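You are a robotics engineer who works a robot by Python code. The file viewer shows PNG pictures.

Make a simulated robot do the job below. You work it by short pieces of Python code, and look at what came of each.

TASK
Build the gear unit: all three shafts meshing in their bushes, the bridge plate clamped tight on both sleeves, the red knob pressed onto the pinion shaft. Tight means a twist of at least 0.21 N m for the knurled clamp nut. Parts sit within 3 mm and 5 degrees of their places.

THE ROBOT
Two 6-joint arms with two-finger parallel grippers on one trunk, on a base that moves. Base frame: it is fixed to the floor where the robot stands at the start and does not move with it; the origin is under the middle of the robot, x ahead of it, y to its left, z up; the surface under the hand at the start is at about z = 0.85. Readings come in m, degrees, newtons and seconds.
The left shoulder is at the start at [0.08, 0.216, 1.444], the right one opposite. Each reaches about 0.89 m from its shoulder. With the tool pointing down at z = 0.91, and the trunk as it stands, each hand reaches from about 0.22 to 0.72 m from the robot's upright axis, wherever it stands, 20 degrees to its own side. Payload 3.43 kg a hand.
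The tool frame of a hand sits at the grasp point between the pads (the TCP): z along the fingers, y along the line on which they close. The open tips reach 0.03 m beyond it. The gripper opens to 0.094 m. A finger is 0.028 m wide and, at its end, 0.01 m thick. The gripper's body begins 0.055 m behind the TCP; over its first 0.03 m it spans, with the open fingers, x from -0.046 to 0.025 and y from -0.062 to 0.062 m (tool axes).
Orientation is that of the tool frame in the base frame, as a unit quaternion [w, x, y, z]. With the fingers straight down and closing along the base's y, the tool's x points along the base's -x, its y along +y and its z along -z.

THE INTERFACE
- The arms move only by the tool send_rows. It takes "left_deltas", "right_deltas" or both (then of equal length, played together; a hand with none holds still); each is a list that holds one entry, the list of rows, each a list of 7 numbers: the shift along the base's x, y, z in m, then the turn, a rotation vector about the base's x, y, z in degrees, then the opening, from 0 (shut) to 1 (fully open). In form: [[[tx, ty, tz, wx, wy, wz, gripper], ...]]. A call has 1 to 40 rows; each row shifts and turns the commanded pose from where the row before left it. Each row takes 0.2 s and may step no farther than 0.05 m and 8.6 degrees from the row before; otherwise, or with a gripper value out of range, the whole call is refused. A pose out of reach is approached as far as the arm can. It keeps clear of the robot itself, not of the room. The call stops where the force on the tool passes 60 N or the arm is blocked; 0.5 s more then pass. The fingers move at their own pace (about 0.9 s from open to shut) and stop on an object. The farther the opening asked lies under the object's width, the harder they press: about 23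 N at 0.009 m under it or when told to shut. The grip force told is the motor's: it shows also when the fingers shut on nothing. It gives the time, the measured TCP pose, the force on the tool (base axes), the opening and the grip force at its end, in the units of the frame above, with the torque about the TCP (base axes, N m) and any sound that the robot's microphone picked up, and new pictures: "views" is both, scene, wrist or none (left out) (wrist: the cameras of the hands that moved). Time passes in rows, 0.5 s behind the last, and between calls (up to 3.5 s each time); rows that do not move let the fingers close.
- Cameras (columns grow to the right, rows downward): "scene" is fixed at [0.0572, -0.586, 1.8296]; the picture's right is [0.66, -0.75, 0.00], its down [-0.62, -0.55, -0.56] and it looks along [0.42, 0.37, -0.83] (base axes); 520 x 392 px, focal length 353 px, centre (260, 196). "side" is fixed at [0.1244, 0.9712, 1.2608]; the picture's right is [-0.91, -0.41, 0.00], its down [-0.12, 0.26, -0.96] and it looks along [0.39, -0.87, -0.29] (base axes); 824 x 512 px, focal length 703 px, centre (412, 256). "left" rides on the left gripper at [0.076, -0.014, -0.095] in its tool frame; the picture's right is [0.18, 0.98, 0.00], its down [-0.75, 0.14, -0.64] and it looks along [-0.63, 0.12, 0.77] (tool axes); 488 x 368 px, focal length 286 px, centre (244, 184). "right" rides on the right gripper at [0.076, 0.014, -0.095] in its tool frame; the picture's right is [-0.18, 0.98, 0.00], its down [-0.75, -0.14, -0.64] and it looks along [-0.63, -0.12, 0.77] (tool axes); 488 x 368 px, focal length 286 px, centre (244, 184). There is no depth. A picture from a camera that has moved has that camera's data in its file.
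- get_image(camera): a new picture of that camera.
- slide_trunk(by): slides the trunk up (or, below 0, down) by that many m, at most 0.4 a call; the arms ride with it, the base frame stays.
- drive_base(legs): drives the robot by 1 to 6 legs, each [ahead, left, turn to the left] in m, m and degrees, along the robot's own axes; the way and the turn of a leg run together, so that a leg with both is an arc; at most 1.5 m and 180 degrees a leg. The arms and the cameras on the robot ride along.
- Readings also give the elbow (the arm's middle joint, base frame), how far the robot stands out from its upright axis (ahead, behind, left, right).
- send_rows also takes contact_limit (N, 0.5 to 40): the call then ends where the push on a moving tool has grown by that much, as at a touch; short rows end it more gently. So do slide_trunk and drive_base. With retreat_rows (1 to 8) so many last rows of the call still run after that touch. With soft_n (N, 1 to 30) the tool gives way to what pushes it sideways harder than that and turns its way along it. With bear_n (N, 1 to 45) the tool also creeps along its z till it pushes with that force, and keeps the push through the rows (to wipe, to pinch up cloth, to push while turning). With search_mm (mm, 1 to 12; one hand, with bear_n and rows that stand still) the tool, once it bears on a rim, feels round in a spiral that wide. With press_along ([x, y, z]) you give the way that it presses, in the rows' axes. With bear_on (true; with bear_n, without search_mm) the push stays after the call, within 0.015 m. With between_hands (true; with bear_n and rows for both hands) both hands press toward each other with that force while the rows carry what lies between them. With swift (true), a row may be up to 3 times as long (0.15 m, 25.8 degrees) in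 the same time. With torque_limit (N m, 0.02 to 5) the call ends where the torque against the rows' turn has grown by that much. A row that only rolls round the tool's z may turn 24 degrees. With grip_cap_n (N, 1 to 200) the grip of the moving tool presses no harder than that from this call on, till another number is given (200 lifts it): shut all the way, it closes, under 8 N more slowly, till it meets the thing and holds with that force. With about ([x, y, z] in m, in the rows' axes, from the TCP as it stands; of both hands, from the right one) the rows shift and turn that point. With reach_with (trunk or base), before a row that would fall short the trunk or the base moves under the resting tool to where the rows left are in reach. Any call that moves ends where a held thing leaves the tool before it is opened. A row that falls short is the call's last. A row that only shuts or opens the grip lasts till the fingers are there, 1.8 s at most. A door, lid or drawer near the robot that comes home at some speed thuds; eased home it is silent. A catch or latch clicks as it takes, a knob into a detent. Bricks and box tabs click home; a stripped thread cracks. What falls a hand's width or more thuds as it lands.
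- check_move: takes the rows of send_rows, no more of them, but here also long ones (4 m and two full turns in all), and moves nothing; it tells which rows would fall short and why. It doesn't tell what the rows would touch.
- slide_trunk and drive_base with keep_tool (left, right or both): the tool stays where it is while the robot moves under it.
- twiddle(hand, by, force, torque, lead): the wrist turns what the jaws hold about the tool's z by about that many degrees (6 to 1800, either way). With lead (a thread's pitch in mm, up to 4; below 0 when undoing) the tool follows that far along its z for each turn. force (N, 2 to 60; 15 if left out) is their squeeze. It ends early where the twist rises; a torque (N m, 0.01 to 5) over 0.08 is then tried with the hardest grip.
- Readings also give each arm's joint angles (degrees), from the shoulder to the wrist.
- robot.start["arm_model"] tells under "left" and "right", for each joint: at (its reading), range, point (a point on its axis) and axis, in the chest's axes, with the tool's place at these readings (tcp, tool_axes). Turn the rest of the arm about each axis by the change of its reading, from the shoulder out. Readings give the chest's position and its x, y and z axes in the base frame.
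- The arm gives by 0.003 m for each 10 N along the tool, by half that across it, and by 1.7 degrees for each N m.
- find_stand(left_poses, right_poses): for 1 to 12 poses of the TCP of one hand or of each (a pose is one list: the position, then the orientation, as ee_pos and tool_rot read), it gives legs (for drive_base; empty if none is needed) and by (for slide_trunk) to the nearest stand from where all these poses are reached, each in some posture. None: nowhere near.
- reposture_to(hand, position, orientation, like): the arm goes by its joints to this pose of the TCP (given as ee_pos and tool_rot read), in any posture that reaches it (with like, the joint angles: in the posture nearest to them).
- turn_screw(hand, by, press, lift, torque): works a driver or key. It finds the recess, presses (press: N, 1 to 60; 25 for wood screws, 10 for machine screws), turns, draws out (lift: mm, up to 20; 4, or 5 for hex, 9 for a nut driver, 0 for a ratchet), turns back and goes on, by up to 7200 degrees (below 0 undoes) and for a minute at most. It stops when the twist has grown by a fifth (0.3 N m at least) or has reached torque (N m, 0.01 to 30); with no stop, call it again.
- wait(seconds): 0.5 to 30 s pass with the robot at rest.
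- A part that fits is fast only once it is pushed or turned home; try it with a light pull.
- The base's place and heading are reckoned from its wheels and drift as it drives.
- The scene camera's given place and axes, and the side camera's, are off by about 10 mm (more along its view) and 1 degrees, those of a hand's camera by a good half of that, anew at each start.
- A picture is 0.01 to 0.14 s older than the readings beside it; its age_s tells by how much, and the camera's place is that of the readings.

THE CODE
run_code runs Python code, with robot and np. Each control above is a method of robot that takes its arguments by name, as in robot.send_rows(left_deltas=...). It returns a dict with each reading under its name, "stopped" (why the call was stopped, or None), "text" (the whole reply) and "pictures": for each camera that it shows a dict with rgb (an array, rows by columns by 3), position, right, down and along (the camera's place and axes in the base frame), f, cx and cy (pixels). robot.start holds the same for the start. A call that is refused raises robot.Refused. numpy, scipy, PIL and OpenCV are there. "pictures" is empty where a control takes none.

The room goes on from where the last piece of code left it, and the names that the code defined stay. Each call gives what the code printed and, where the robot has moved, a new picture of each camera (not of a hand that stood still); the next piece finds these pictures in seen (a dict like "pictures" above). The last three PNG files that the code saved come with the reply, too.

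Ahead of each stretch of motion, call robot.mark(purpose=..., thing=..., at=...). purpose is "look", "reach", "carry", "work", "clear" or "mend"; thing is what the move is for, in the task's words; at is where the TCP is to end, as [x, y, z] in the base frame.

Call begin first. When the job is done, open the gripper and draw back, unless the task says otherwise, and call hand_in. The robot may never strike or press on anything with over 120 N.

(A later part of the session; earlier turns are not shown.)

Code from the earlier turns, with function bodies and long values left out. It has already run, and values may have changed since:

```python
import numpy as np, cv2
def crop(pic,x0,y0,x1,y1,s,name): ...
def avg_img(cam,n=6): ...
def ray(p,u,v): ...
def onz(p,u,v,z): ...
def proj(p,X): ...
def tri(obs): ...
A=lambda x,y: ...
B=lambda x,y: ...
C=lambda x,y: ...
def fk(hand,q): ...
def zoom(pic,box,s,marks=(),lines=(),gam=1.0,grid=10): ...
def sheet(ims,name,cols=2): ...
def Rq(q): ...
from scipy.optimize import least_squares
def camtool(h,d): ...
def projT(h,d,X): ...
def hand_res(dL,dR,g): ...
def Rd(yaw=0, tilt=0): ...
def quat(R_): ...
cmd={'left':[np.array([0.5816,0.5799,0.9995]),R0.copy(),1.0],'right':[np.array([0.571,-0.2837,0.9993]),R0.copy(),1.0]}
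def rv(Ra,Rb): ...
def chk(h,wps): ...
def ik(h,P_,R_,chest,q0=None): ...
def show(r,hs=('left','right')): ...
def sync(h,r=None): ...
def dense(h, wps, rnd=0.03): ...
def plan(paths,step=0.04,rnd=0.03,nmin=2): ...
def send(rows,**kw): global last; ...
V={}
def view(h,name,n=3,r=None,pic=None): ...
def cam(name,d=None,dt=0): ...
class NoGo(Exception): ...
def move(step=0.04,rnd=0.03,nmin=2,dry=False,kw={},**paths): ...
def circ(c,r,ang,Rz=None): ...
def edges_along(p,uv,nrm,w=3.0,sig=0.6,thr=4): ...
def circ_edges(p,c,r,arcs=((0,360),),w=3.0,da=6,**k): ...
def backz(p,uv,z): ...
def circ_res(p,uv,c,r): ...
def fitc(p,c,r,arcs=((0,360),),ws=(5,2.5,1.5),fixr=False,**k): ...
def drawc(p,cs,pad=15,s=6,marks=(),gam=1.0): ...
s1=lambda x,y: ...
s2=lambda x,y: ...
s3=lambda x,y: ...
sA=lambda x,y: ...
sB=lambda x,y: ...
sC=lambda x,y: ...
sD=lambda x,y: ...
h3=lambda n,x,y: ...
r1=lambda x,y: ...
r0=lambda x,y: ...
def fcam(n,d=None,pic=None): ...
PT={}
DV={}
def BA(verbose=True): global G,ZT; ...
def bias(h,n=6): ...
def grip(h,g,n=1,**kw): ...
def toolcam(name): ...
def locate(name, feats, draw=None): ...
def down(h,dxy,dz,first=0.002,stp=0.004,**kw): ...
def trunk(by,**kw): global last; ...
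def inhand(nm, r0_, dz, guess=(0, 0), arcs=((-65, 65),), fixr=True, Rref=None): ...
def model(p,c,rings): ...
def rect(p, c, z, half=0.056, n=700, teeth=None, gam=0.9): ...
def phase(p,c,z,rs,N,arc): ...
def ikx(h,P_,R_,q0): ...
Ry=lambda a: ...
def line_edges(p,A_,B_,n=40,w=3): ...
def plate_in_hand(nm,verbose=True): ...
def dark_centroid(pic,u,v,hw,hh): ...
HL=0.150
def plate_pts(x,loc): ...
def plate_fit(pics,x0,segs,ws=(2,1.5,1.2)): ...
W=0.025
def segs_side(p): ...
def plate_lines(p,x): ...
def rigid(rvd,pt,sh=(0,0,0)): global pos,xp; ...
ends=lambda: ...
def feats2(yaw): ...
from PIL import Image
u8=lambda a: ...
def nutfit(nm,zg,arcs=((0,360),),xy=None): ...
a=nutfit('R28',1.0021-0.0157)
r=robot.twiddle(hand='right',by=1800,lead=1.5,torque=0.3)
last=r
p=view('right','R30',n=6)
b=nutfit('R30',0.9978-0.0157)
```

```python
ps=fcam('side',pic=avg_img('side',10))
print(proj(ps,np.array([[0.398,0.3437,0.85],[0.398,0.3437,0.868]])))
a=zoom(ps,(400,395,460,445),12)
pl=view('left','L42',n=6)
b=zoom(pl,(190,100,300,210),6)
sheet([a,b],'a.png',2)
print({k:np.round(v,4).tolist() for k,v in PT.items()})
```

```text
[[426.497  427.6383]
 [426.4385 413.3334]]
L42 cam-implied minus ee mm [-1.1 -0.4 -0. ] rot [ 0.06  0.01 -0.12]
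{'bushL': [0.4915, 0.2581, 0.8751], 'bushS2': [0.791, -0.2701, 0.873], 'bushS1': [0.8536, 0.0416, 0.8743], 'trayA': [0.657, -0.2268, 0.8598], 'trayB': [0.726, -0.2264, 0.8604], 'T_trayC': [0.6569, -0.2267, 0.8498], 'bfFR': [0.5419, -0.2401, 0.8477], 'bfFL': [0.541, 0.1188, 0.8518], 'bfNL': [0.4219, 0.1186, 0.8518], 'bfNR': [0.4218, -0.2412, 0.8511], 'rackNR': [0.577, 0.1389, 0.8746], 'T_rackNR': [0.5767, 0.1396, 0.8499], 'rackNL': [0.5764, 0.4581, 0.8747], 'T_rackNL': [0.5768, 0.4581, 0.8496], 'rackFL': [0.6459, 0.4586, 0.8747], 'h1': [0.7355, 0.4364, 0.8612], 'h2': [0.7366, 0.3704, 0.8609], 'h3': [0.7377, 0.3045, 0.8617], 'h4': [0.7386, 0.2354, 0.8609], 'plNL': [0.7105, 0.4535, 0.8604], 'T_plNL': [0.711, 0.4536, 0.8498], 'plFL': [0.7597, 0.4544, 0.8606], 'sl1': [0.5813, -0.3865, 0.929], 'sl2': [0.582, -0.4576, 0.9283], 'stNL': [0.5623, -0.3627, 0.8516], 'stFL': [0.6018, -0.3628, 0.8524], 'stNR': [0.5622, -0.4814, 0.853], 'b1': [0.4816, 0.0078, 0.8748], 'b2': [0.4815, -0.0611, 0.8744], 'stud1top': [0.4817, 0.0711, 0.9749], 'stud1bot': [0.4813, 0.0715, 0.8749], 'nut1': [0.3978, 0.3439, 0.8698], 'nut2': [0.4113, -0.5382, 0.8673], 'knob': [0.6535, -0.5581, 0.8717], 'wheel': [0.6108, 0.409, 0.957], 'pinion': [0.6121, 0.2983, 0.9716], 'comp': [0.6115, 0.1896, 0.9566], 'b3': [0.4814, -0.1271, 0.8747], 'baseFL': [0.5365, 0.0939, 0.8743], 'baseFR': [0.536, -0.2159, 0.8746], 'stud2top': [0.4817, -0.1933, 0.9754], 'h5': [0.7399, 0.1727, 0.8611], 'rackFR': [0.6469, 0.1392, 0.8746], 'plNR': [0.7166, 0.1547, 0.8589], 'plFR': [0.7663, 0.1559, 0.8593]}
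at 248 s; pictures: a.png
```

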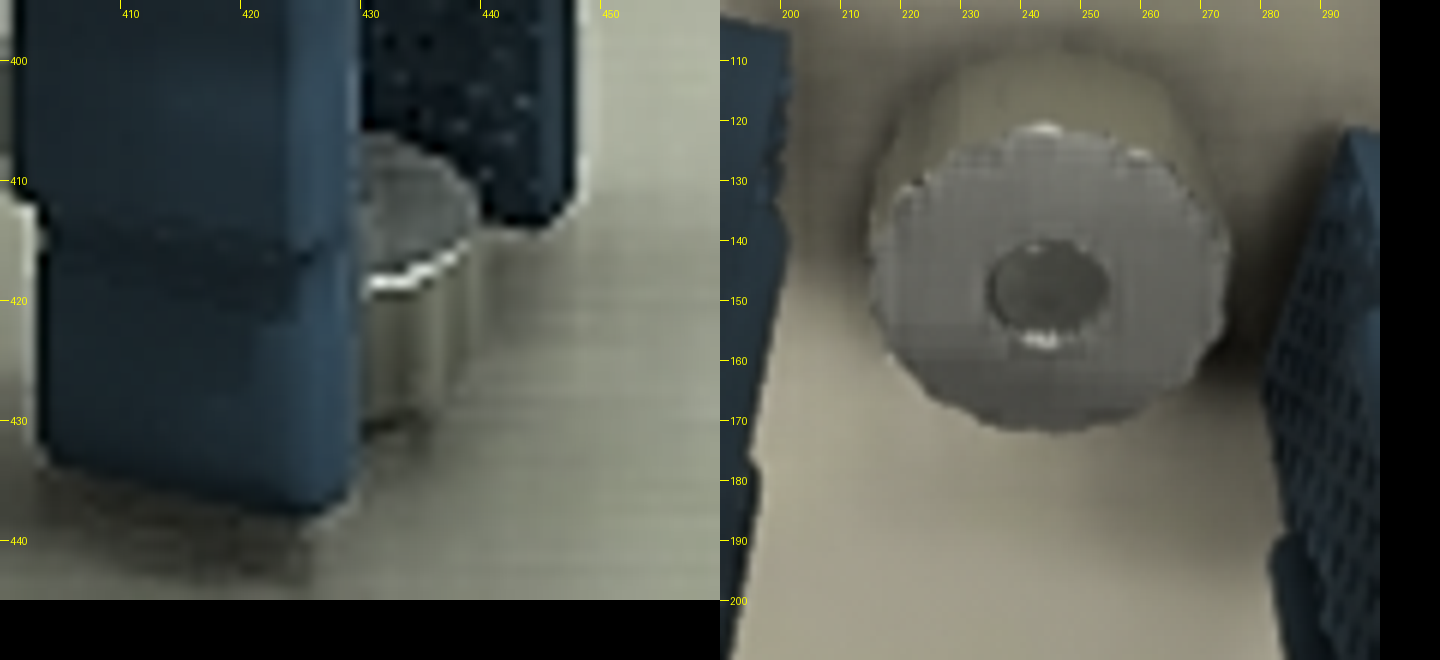

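```python
print('W',W,'HL',HL)
a=nutfit('L42',0.870)
p=cam('R30')
# plate edges in R30
def edge(p,a,b,w=3): 
    for ww in (w,):
        uv=line_edges(p,np.array(a),np.array(b),n=14,w=ww)
    return uv
zt=0.960
eL=edge(p,[0.4816-W,-0.125,zt],[0.4816-W,-0.185,zt]);eR=edge(p,[0.4816+W,-0.125,zt],[0.4816+W,-0.170,zt])
eE=np.vstack([edge(p,[0.4816+W-0.005,-0.061-HL,zt],[0.4816+W-0.001,-0.061-HL,zt]),edge(p,[0.4816-W+0.003,-0.061-HL,zt],[0.4816-W+0.007,-0.061-HL,zt])])
for nm,e in(('L',eL),('R',eR),('E',eE)):
    X=np.array([onz(p,u,v,zt) for u,v in e]);print(nm,np.round(np.median(X,0),5),np.round(X.std(0)*1e3,2))
b=zoom(p,(165,0,365,200),4,marks=np.vstack([eL,eR,eE]),gam=.7)
sheet([a,b],'a.png',2)
```

```text
W 0.025 HL 0.15
L42 hole [0.3969 0.3432 0.87  ] 4.84 0.37 rim [0.397  0.3436 0.87  ] 14.56 0.37 44 camz 0.987 rel [ -1.21  -0.27 -17.69]
L [ 0.4562 -0.162   0.96  ] [ 0.18 14.6   0.  ]
R [ 0.5068 -0.1493  0.96  ] [ 0.08 12.95  0.  ]
E [ 0.5019 -0.2117  0.96  ] [20.91  0.33  0.  ]
at 248 s; pictures: a.png
```

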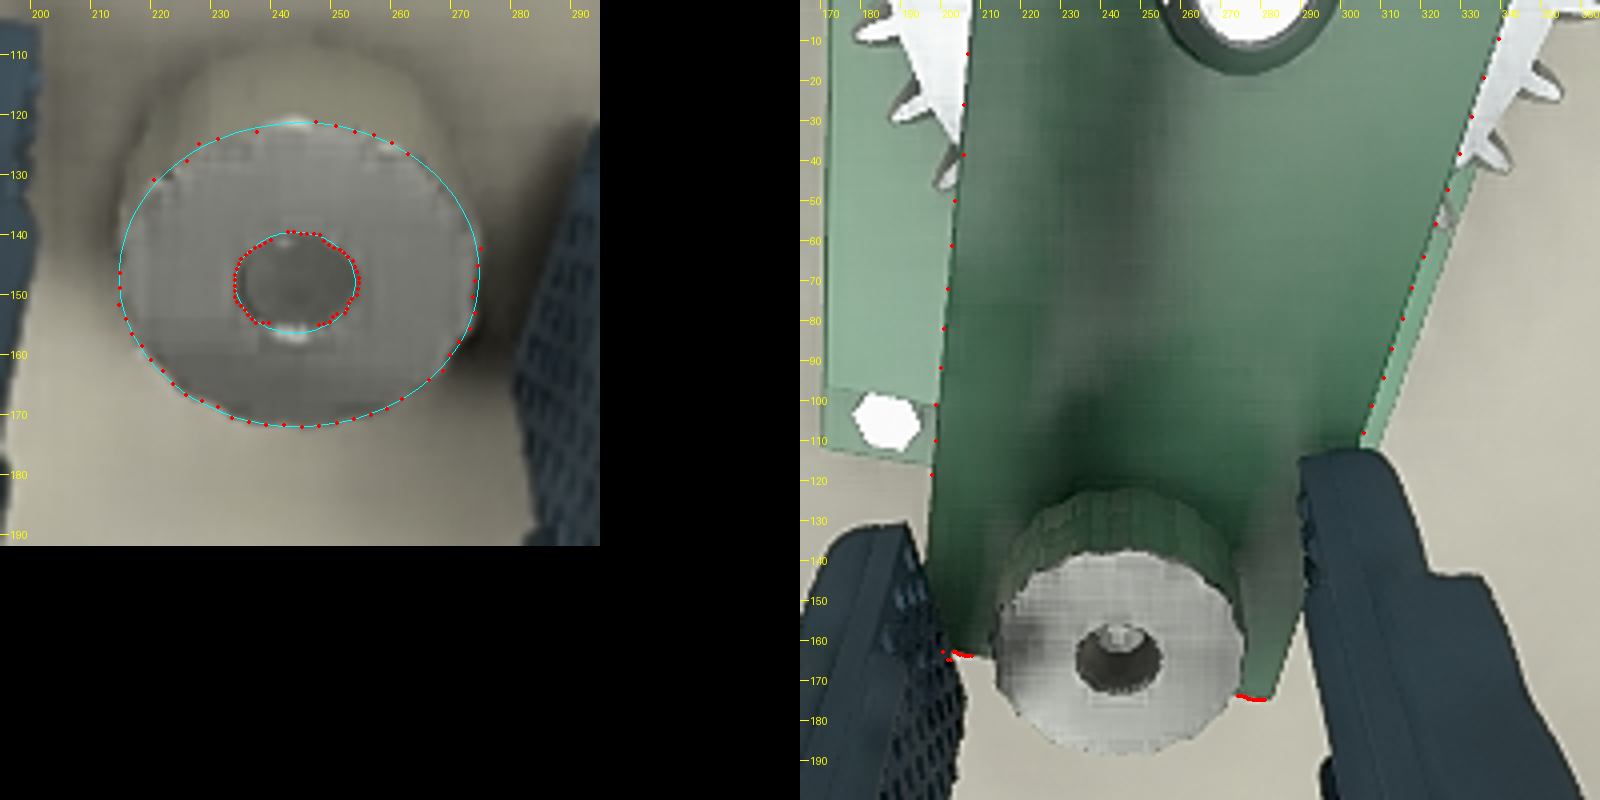

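```python
Rr=Rq(last['right_tool_rot']);yawR=np.degrees(np.arctan2(-Rr[1,0],-Rr[0,0]));print(yawR)
cmd['right']=[np.array([0.4814,-0.1922,0.9978]),Rd(yawR),0.48]
st1=np.array([0.4817,0.0711,0.975]);KN=np.array([0.6537,-0.558,0.873])
Lp=[(np.array([0.3983,0.343,0.93]),Rd(10),0.0),(np.array([0.43,0.26,1.022]),Rd(70),0.0),(np.array([0.4817,0.0711,1.022]),Rd(140),0.0)]
Rp=[(np.array([0.4814,-0.1922,1.03]),None,0.48),(np.array([0.53,-0.30,1.03]),None,0.6),(np.array([KN[0],KN[1],0.945]),None,0.66)]
g0=cmd['left'][2];cmd['left'][2]=0.0
move(step=0.03,dry=True,left=Lp,right=Rp)
cmd['left'][2]=g0
```

```text
-69.54282470011917
CHECK: every row is in reach 30 rows
at 248 s; pictures: scene, side
```

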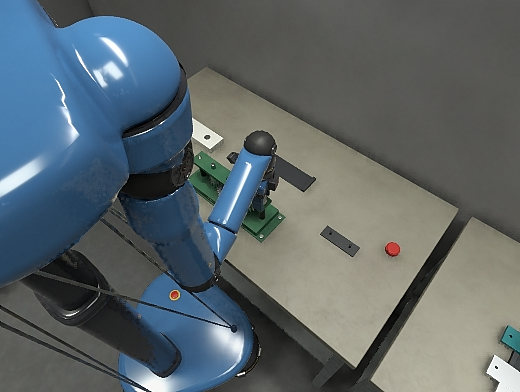

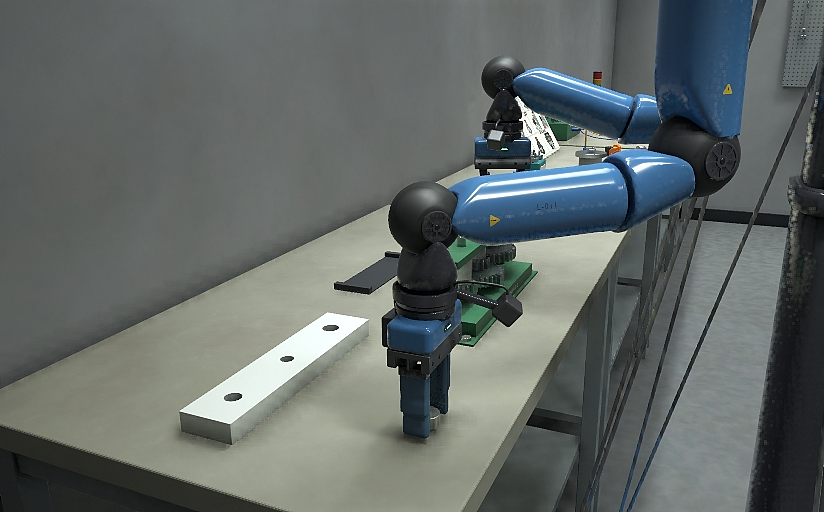

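```python
robot.mark(purpose='reach',thing='knurled clamp nut',at=[0.3973,0.343,0.886])
r=send({'left':[[-0.001,0,0,0,0,0,0.38],[0,0,0,0,0,0,0.0]]})
pl=view('left','L43',n=4)
nutfit('L43',V['L43']['t'][2]-0.0177).save('a.png')
```

```text
t 249.3 stopped: None
  left pos [0.3973, 0.3432, 0.8864] err mm [0.  0.2 0.4] rot err [-0.34 -0.11  0.23] F [-1.5, 0.1, 3.4] T [-0.01, -0.01, -0.01] w 0.029 gf 23.4 q [41.2, -10.2, 0.0, 98.2, 0.3, -88.2, -41.0]
  chest [0.1006, -0.06, 1.5034] base [0.0996, -0.0613, 0.2]
  >> left joints allow a turn about the tool's z of: [130.0, -210.0]
L43 cam-implied minus ee mm [0.3 0.  0.5] rot [ 0.03 -0.04 -0.12]
L43 hole [0.3973 0.3429 0.869 ] 4.74 0.35 rim [0.3975 0.3433 0.869 ] 14.63 0.53 43 camz 0.9859 rel [ -0.18  -0.33 -17.7 ]
at 249 s; pictures: scene, left, side, a.png
```

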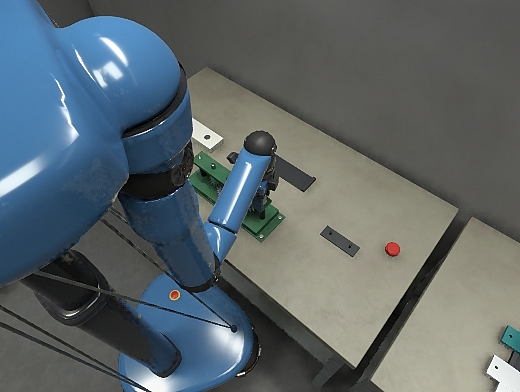

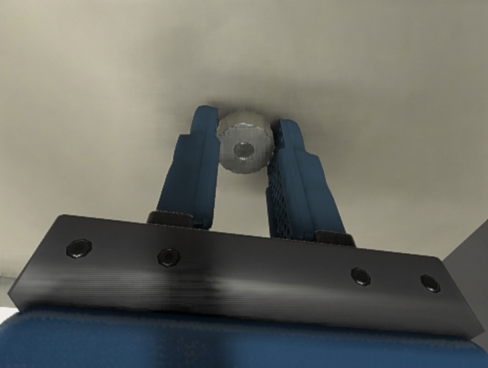

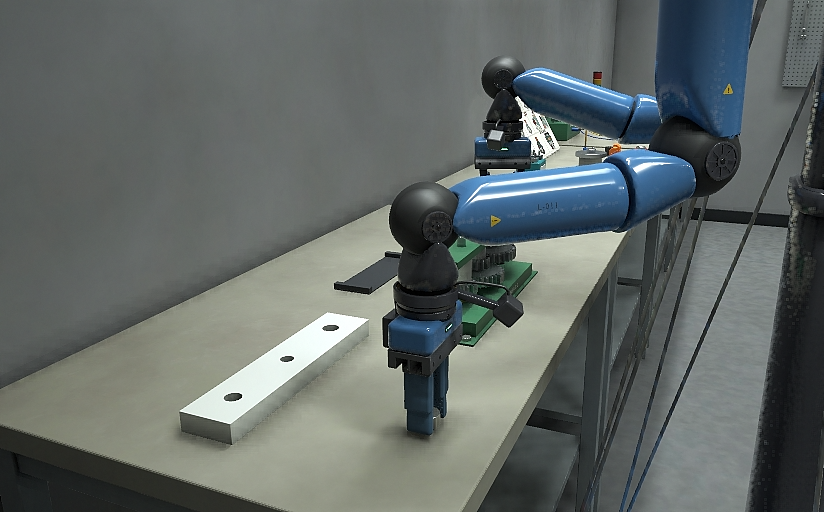

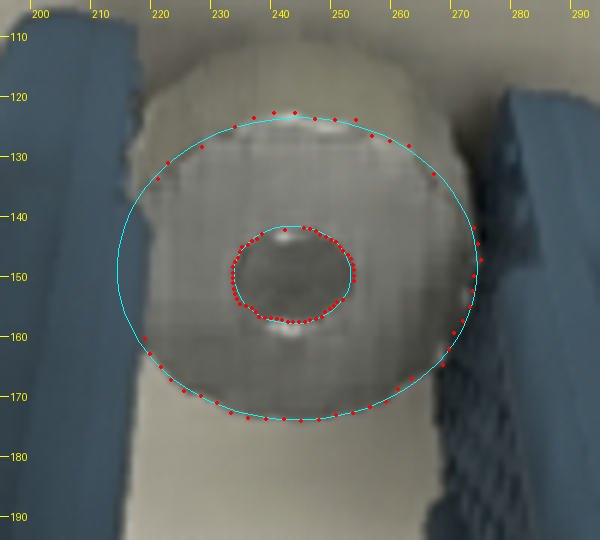

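```python
robot.mark(purpose='carry',thing='knurled clamp nut',at=[0.4817,0.0711,1.021])
Lp=[(np.array([0.3973,0.343,0.93]),Rd(10),0.0),(np.array([0.43,0.26,1.023]),Rd(70),0.0),(np.array([0.4817,0.0711,1.021]),Rd(140),0.0)]
Rp=[(np.array([0.4814,-0.1922,1.033]),None,0.48),(np.array([0.53,-0.30,1.03]),None,0.6),(np.array([KN[0],KN[1],0.945]),None,0.66)]
r=move(step=0.03,rnd=0.015,left=Lp,right=Rp)
pl=view('left','L44',n=5);pr=view('right','R31',n=5)
```

```text
t 256.1 stopped: None
  left pos [0.4828, 0.0739, 1.0237] err mm [1.1 2.8 2.7] rot err [ 0.18 -0.19  0.23] F [-0.4, 0.4, -0.9] T [-0.03, -0.03, -0.02] w 0.029 gf 22.8 q [-15.3, -4.9, 0.0, 117.8, -0.2, -112.8, 155.4]
  right pos [0.6538, -0.5592, 0.9474] err mm [ 0.1 -1.2  2.4] rot err [-0.12  0.22  0.16] F [-0.4, 0.2, -0.6] T [-0.02, -0.02, 0.02] w 0.0618 gf 0.1 q [30.8, 35.6, 0.0, 47.0, -0.1, -82.7, 38.4]
  chest [0.1009, -0.0599, 1.5034] base [0.0996, -0.0612, 0.2]
  >> left joints allow a turn about the tool's z of: [320.0, -10.0] | right joints allow a turn about the tool's z of: [130.0, -210.0]
L44 cam-implied minus ee mm [ 0.8 -1.3 -0.3] rot [ 0.02  0.   -0.13]
R31 cam-implied minus ee mm [-1.   0.7 -0.4] rot [ 0.09 -0.11  0.26]
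at 256 s; pictures: scene, right, left, side
```

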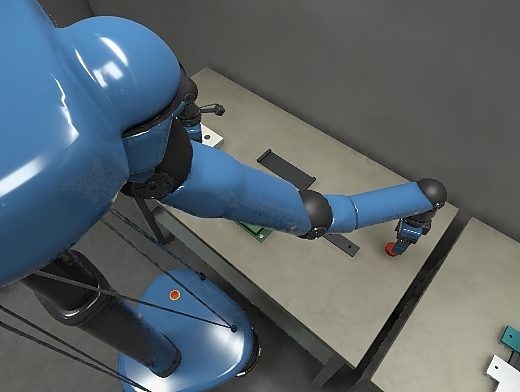

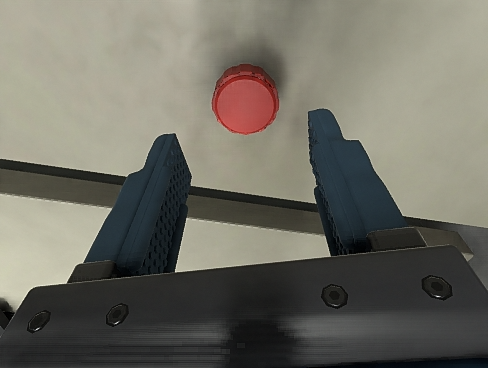

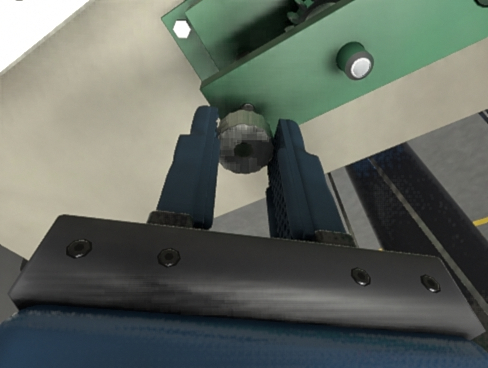

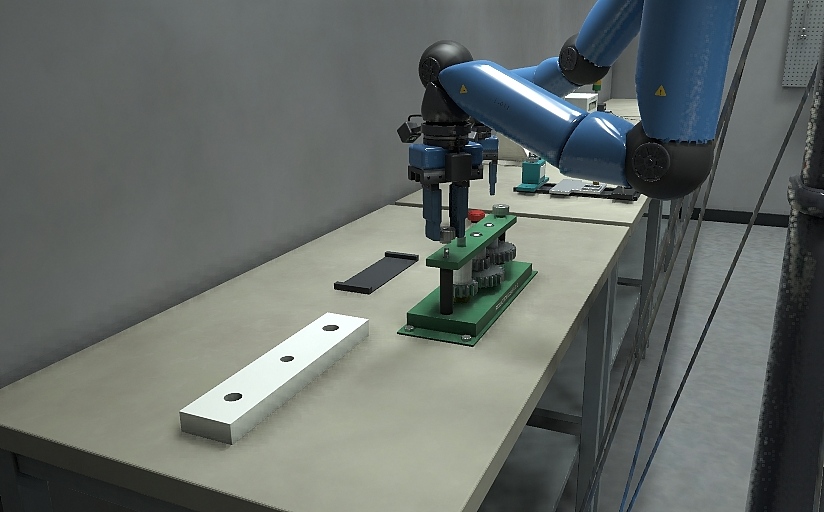

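```python
ps=fcam('side',pic=avg_img('side',12))
a=zoom(ps,(480,195,525,230),14,gam=.8)
b=zoom(ps,(425,210,480,270),10,gam=.8)
sheet([a,b],'a.png',2)
p=cam('L44')
zoom(p,(150,0,420,190),4,gam=.8,lines=[proj(p,circ(np.array([0.4816,0.0078,0.98]),0.007,np.radians(np.arange(0,361,10)))),proj(p,circ(np.array([0.4817,0.0711,0.96]),0.005,np.radians(np.arange(0,361,10)))),proj(p,np.array([[0.5066,-0.05,0.96],[0.5066,0.089,0.96],[0.4566,0.089,0.96],[0.4566,-0.05,0.96]]))]).save('b.png')
```

```text
at 256 s; pictures: a.png, b.png
```

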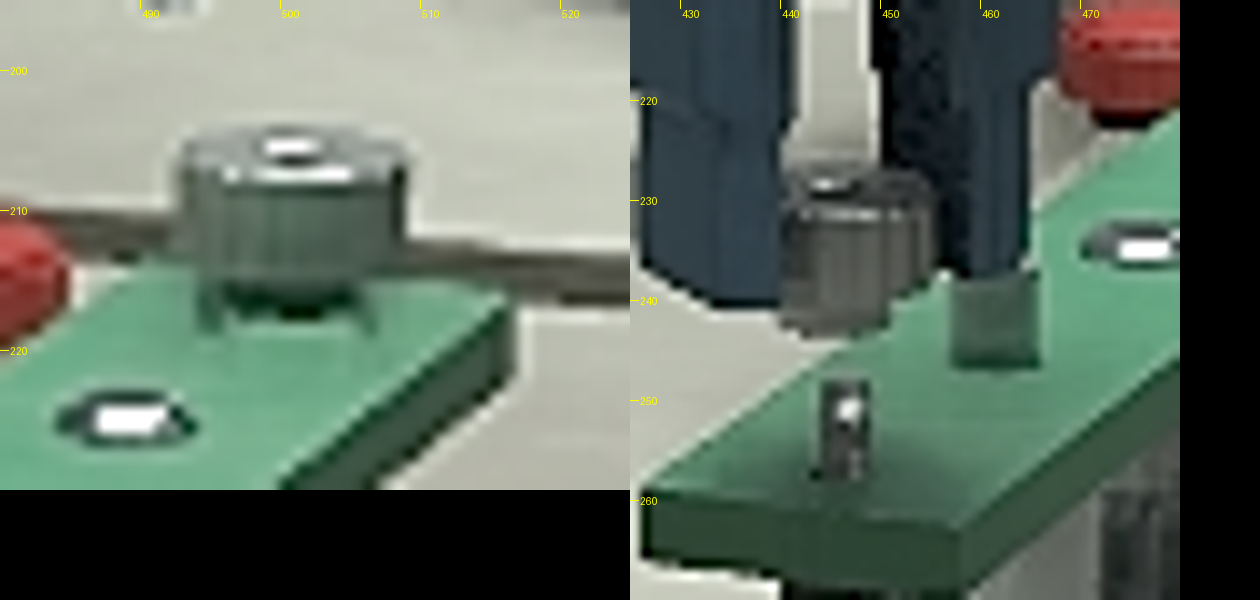

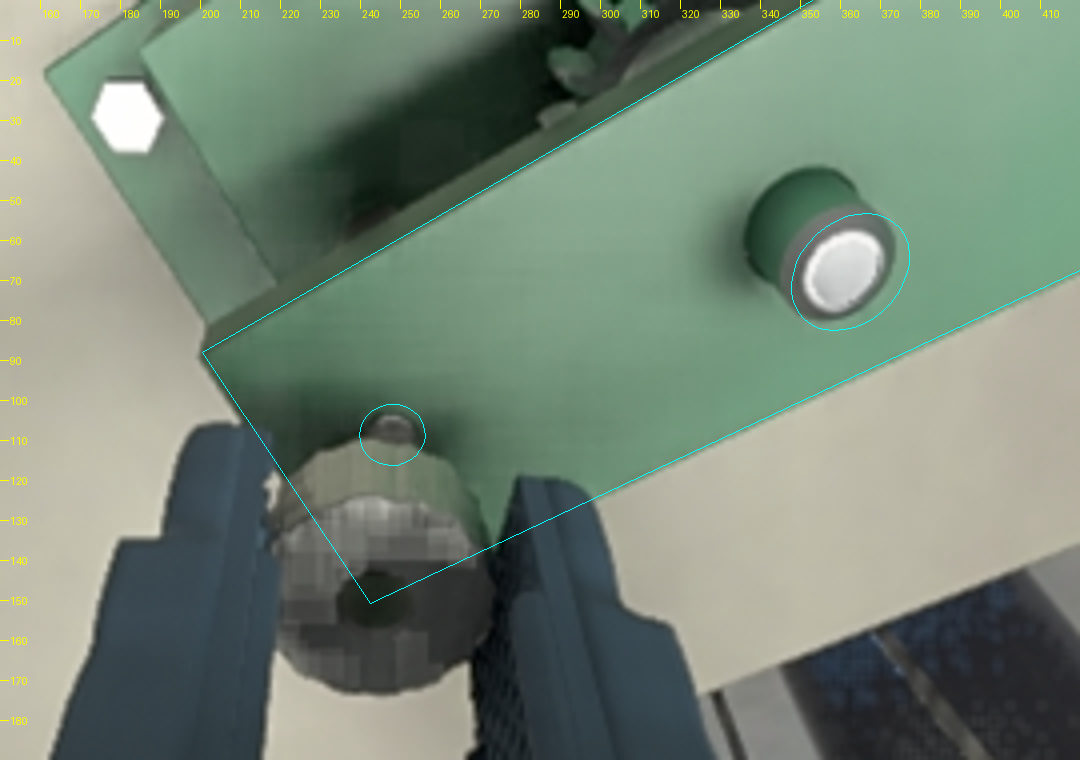

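```python
def locate_plate(name,segs,circs=(),zw=0.0007,draw=None,box=None):
    dt=np.zeros(3)
    for w in (3,2,1.5):
        p=cam(name,dt=dt)
        E=[line_edges(p,np.array(a),np.array(b),n=16,w=w) for a,b in segs]
        C=[circ_edges(p,c,r_,arcs,w) for c,r_,arcs in circs]
        def f(d):
            q=cam(name,dt=d);res=[]
            for (A_,B_),uv in zip(segs,E):
                a,b=proj(q,np.array([A_,B_]));t=(b-a)/np.linalg.norm(b-a)
                if len(uv): res+=list((uv-a)@[t[1],-t[0]])
            for (c,r_,_),uv in zip(circs,C):
                if len(uv): res+=list(circ_res(q,uv,c,r_))
            return np.r_[res,d[2]/zw*0.5]
        s=least_squares(f,dt,loss='soft_l1',f_scale=.3,x_scale=1e-3);dt=s.x
    DV[name]=dt
    print('located',name,np.round(dt*1e3,2),'med',round(float(np.median(np.abs(s.fun))),2),[len(e) for e in E+C],'tool',V[name]['t']+dt,'minus cmd',np.round((V[name]['t']+dt-V[name]['cmd'])*1e3,2))
    q=cam(name,dt=dt)
    if draw: zoom(q,box,4,gam=.8,marks=np.vstack(E+C),lines=[proj(q,np.array(s_)) for s_ in segs]+[proj(q,circ(c,r_,np.radians(np.arange(0,361,10)))) for c,r_,_ in circs]).save(draw)
    return V[name]['t']+dt,q
zt=0.960;xa,xb,ye=0.4566,0.5066,0.0891
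segs=[([xb,0.085,zt],[xb,0.02,zt]),([xa,0.04,zt],[xa,-0.04,zt]),([xb-0.002,ye,zt],[xb-0.012,ye,zt])]
tl,q=locate_plate('L44',segs,draw='a.png',box=(150,0,420,190))
c,r_,uv,e=fitc(q,np.array([0.4817,0.0711,0.960]),0.004,arcs=((-110,30),),fixr=True,ws=(3,2,1.5));print('stud foot',c,e,len(uv))
c,r_,uv,e=fitc(q,np.array([0.4816,0.0078,0.960]),0.007,arcs=((-30,120),),fixr=False,ws=(3,2,1.5));print('pinion foot',c,r_,e,len(uv))
for z in (0.976,0.977,0.978,0.979):
    c,r_,uv,e=fitc(q,np.array([0.4816,0.0078,z]),0.005,ws=(2,1.5,1.5));print('pinion top',z,c,r_,e,len(uv))
nutfit('L44',V['L44']['t'][2]-0.0177)
an=np.radians(np.arange(0,361,10))
zoom(ps,(480,195,525,230),16,gam=.8,lines=[proj(ps,circ(np.array([0.4817,-0.1933,0.96]),0.011,an)),proj(ps,circ(np.array([0.4817,-0.1933,0.98]),0.0147,an)),proj(ps,np.array([[xa,-0.1,zt],[xa,-0.211,zt],[xb,-0.211,zt],[xb,-0.1,zt]]))]).save('b.png')
```

```text
located L44 [ 0.26 -0.63 -0.72] med 0.06 [16, 16, 16] tool [0.4835 0.0726 1.0228] minus cmd [1.77 1.54 1.84]
stud foot [0.4816 0.0709 0.96  ] 0.24118913428347577 16
pinion foot [0.4815 0.0076 0.96  ] 0.007802953666041661 0.08391899889344136 25
pinion top 0.976 [0.4811 0.0072 0.976 ] 0.004721780461911944 0.17330442069651325 46
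pinion top 0.977 [0.4815 0.0074 0.977 ] 0.004690001965241344 0.17484151822519847 46
pinion top 0.978 [0.482  0.0076 0.978 ] 0.004667198251616307 0.16049017987363415 46
pinion top 0.979 [0.4825 0.0078 0.979 ] 0.00463517009611129 0.16304551821318 46
L44 hole [0.4836 0.0734 1.0059] 4.39 0.3 rim [0.483  0.0736 1.0059] 14.32 0.33 39 camz 1.123 rel [  0.38   0.11 -17.7 ]
at 256 s; pictures: a.png, b.png
```

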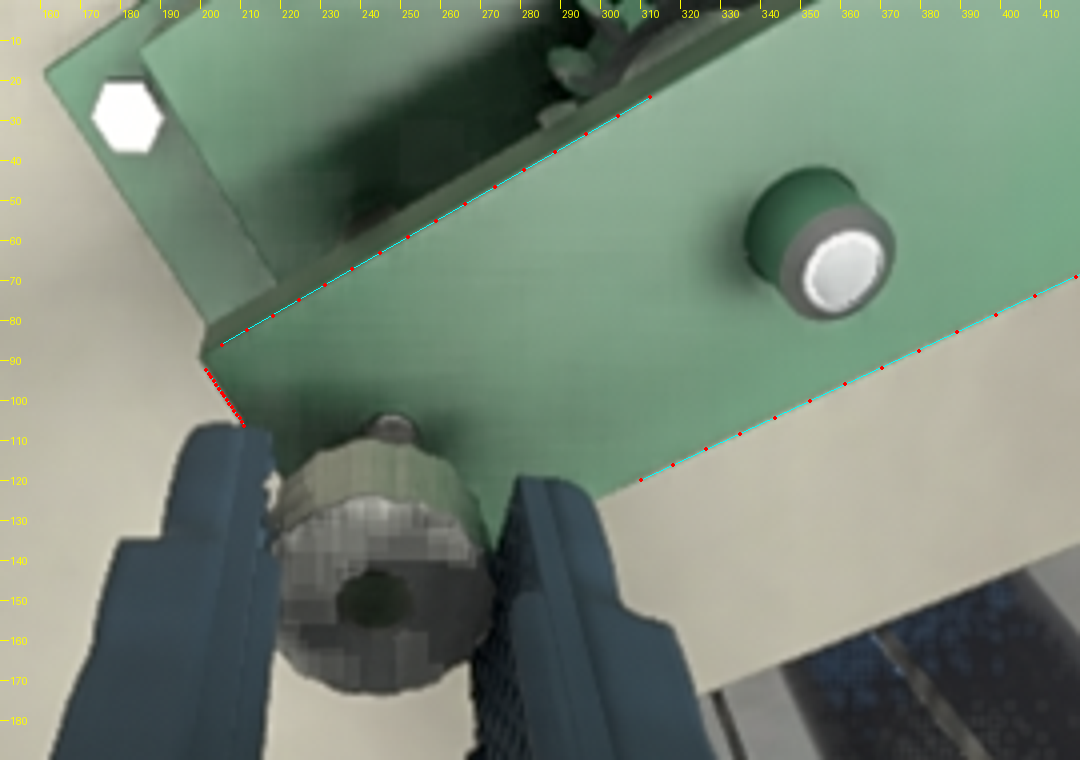

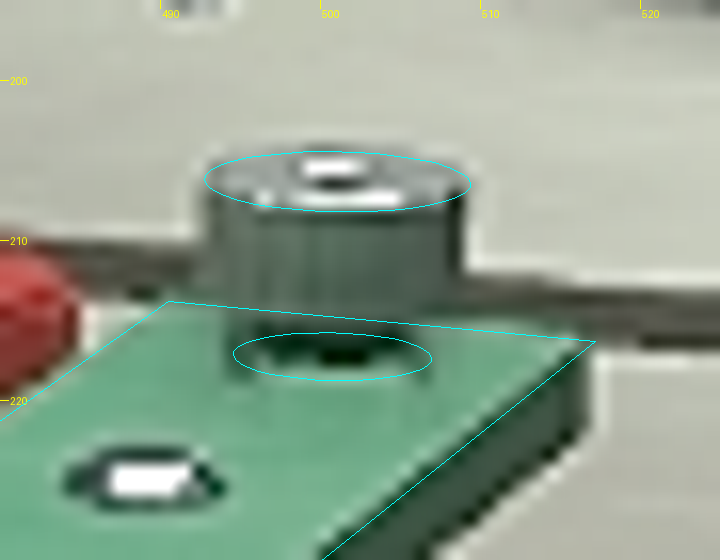

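```python
robot.mark(purpose='carry',thing='knurled clamp nut',at=[0.4817,0.0711,1.004])
d=np.array([0.4816,0.0710])-(tl[:2]+[0.0001,0.0002])
print(d)
r=down('left',d,0.021,first=0.003,stp=0.003,contact_limit=4)
pl=view('left','L45',n=4)
```

```text
[-0.002  -0.0018]
t 258.3 stopped: stopped in row 8 (left hand): the force on the tool changed by as much as was asked; the commanded pose now lies on the row's line, as far along as the tool got
  left pos [0.4819, 0.0721, 1.0051] err mm [2.2 2.8 5.1] rot err [ 0.24 -0.33  0.12] F [2.9, 0.4, -1.3] T [0.02, -0.07, 0.01] w 0.0289 gf 22.8 q [-15.8, -5.9, 0.0, 115.5, -0.2, -109.3, 155.9]
  chest [0.1018, -0.0596, 1.5037] base [0.0996, -0.0613, 0.2]
  >> left joints allow a turn about the tool's z of: [320.0, -10.0] | stopped in row 8 (left hand): the force on the tool changed by as much as was asked; the commanded pose now lies on the row's line, as far along as the tool got
L45 cam-implied minus ee mm [-0.4 -1.5 -0.4] rot [-0.11  0.1  -0.1 ]
at 258 s; pictures: scene, left, side
```

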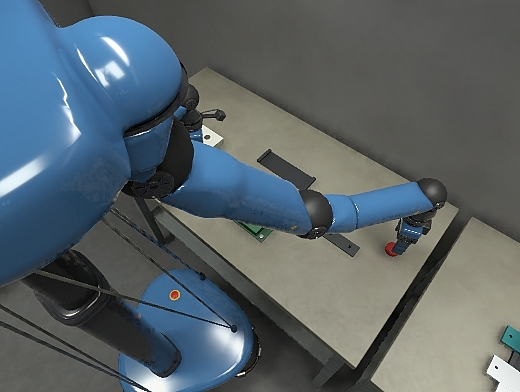

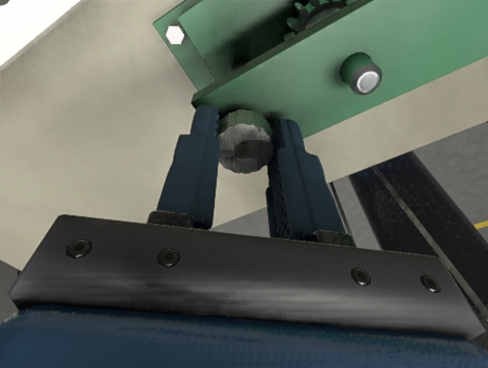

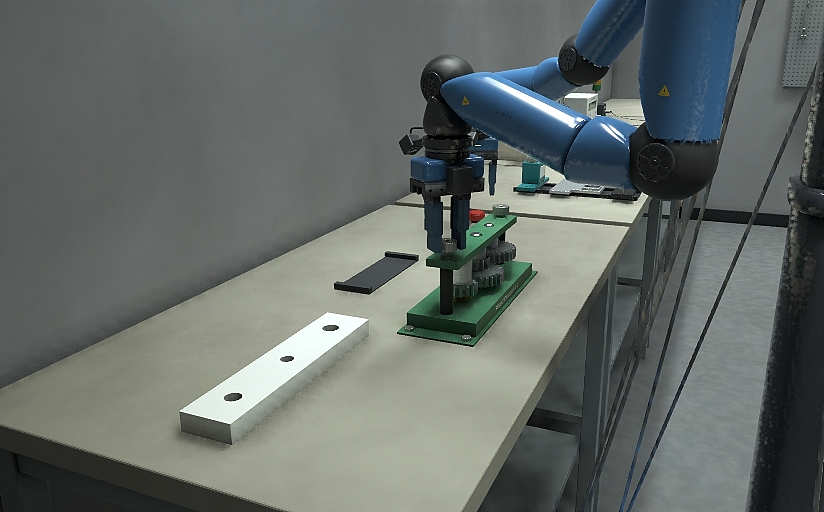

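```python
robot.mark(purpose='work',thing='knurled clamp nut',at=[0.4817,0.0711,0.999])
rows=[[0.0003,0,0,0,0,-10,0.0]]+[[0,0,0,0,0,-20,0.0]]*14+[[0,0,0,0,0,-10,0.0]]
r=send({'left':rows},bear_n=4)
pl=view('left','L46',n=4)
ps=fcam('side',pic=avg_img('side',8))
zoom(ps,(420,215,480,275),12,gam=.8).save('a.png')
```

```text
t 262.2 stopped: None
  left pos [0.4819, 0.0703, 1.0041] err mm [-0.3 -1.8 -1. ] rot err [0.32 0.17 0.17] F [1.9, 1.3, 2.7] T [0.05, 0.0, 0.06] w 0.0289 gf 22.5 q [-15.8, -5.6, 0.0, 114.9, -0.2, -109.5, -144.0]
  chest [0.1011, -0.0598, 1.5035] base [0.0996, -0.0613, 0.2]
  >> left joints allow a turn about the tool's z of: [20.0, -310.0]
L46 cam-implied minus ee mm [ 0.8  1.4 -0.5] rot [ 0.    0.05 -0.1 ]
at 262 s; pictures: scene, left, side, a.png
```

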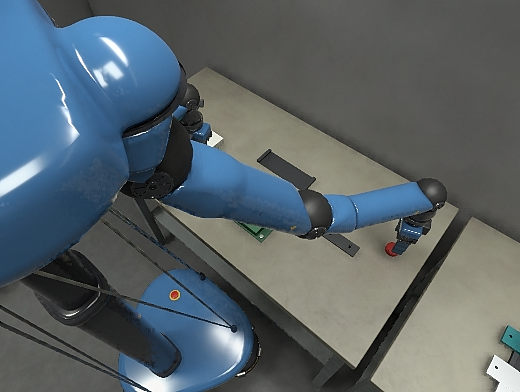

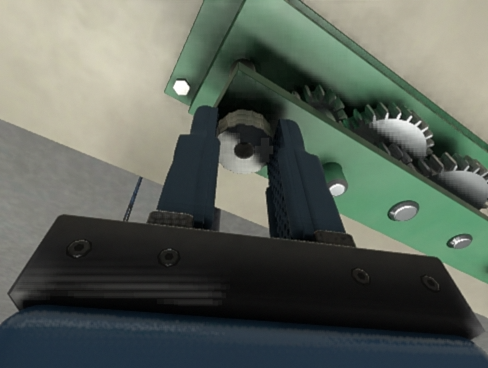

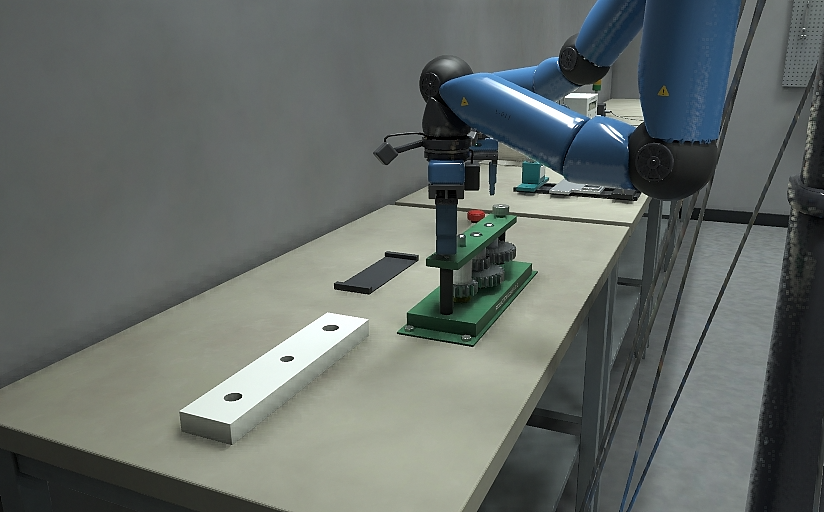

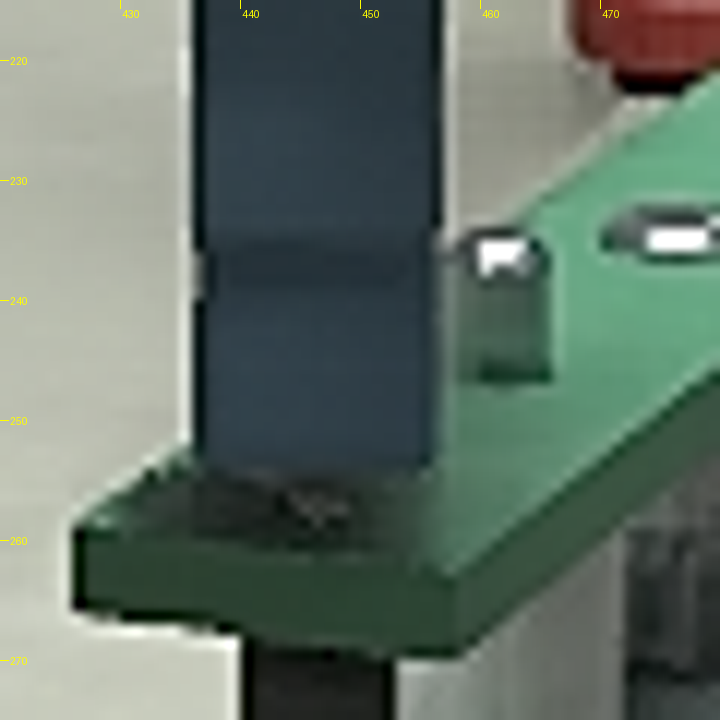

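```python
robot.mark(purpose='work',thing='knurled clamp nut',at=[0.4817,0.0711,0.998])
r=robot.twiddle(hand='left',by=1800,lead=1.5,torque=0.3);last=r
print('\n'.join(l for l in r['text'].split('\n') if not l.startswith('right_')))
pl=view('left','L47',n=5)
ps=fcam('side',pic=avg_img('side',10))
zoom(ps,(420,215,480,275),12,gam=.8,lines=[proj(ps,circ(np.array([0.4817,0.0711,0.96]),0.011,an)),proj(ps,circ(np.array([0.4817,0.0711,0.98]),0.0147,an))]).save('a.png')
nutfit('L47',0.980).save('b.png')
```

```text
time_s: 330.7
left_ee_pos: [0.4819, 0.0706, 1.001]
left_tool_rot: [-0.001, 0.986, 0.169, 0.005]
left_wrist_force: [-1.4, -0.7, 1.1]
left_mean force: [0.02, 0.24, -0.19]
left_wrist_torque: [0.0, 0.04, -0.01]
left_width: 0.0451
left_finger_force: 0.0
left_joint angles: [-15.8, -6.1, 0.0, 114.7, -0.4, -108.1, -144.9]
left_elbow: [0.178, 0.1546, 1.1385]
trunk travel left (down, up): [-0.835, 0.005]
robot x, y, heading: [0.0996, -0.0613, 0.2]
stands out: [0.607, 0.397, 0.361, 0.55]
chest position: [0.1011, -0.0597, 1.5041]
chest axes: [[1.0, -0.0007, -0.0002], [0.0007, 1.0, 0.0001], [0.0002, -0.0001, 1.0]]
fingers rolled: 1080.0
strokes: 7
L47 cam-implied minus ee mm [-1.1  1.  -0.3] rot [-0.04 -0.03 -0.25]
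L47 hole [0.4792 0.07   0.98  ] 4.98 0.13 rim [0.479  0.0701 0.98  ] 14.68 0.54 57 camz 1.101 rel [ -2.12  -1.1  -20.86]
at 331 s; pictures: scene, left, side, a.png, b.png
```

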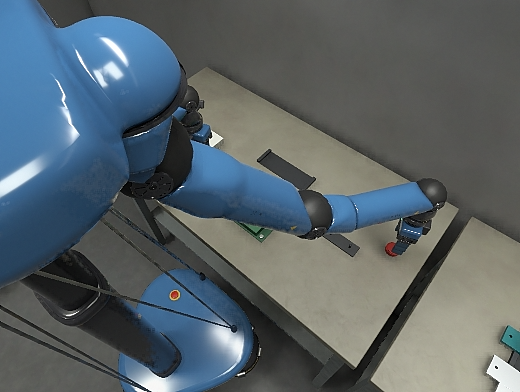

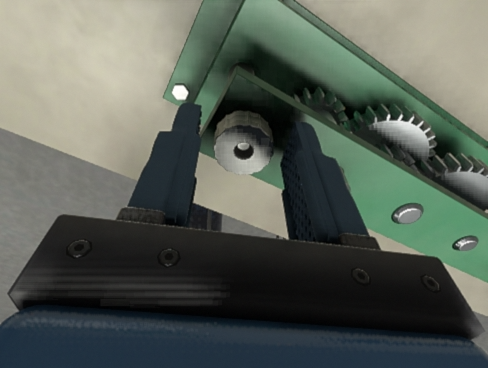

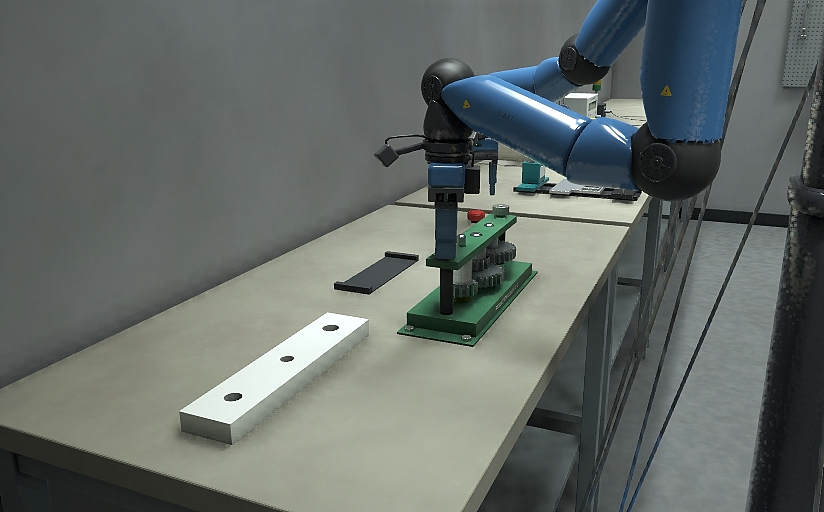

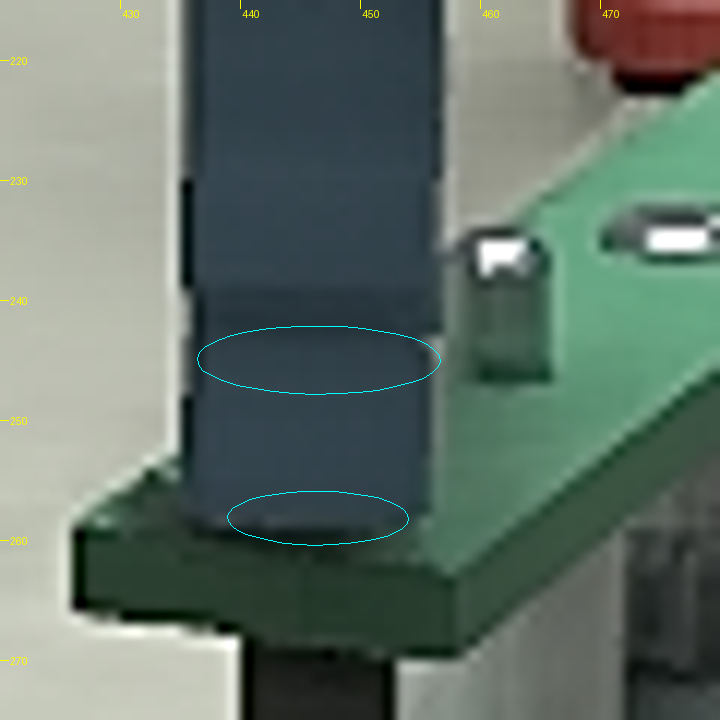

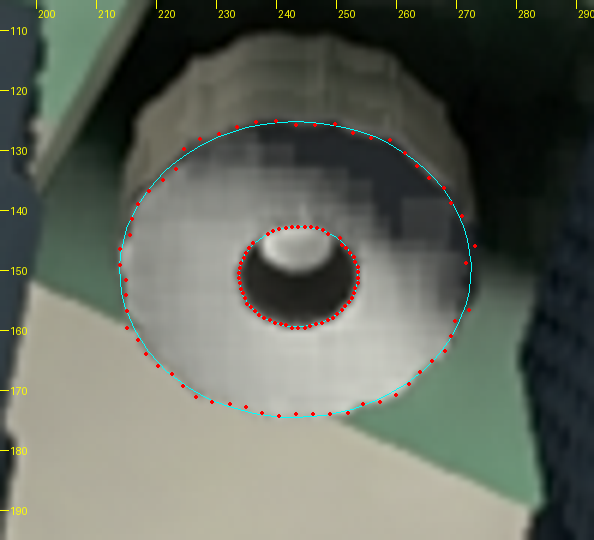

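```python
robot.mark(purpose='work',thing='knurled clamp nut',at=[0.4817,0.0711,0.998])
r=robot.twiddle(hand='left',by=900,lead=1.5,torque=0.3);last=r
print('\n'.join(l for l in r['text'].split('\n') if not l.startswith('right_')))
pl=view('left','L48',n=5)
ps=fcam('side',pic=avg_img('side',10))
zoom(ps,(420,215,480,275),12,gam=.8,lines=[proj(ps,circ(np.array([0.4817,0.0711,0.96]),0.011,an)),proj(ps,circ(np.array([0.4817,0.0711,0.98]),0.0147,an))]).save('a.png')
nutfit('L48',0.980).save('b.png')
```

```text
time_s: 365.4
left_ee_pos: [0.4816, 0.0706, 0.997]
left_tool_rot: [0.006, 0.187, 0.982, 0.001]
left_wrist_force: [0.3, -0.1, 0.5]
left_mean force: [-0.09, -0.14, 0.21]
left_wrist_torque: [-0.02, -0.01, 0.02]
left_width: 0.0448
left_finger_force: 0.2
left_joint angles: [-15.7, -6.3, 0.0, 114.5, -0.1, -107.5, -5.8]
left_elbow: [0.1767, 0.1551, 1.1401]
trunk travel left (down, up): [-0.835, 0.005]
robot x, y, heading: [0.0996, -0.0613, 0.2]
stands out: [0.607, 0.397, 0.361, 0.55]
chest position: [0.1011, -0.0597, 1.5041]
chest axes: [[1.0, -0.0007, -0.0002], [0.0007, 1.0, 0.0001], [0.0002, -0.0001, 1.0]]
fingers rolled: 220.0
strokes: 4
stopped: the twist at the wrist rose to the torque asked for
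L48 cam-implied minus ee mm [-0.2 -0.4  0.3] rot [-0.08  0.04 -0.03]
L48 hole [0.4823 0.0704 0.98  ] 4.77 0.36 rim [0.4825 0.0704 0.98  ] 14.58 0.55 55 camz 1.0956 rel [  0.81   0.02 -17.15]
at 365 s; pictures: scene, left, side, a.png, b.png
```

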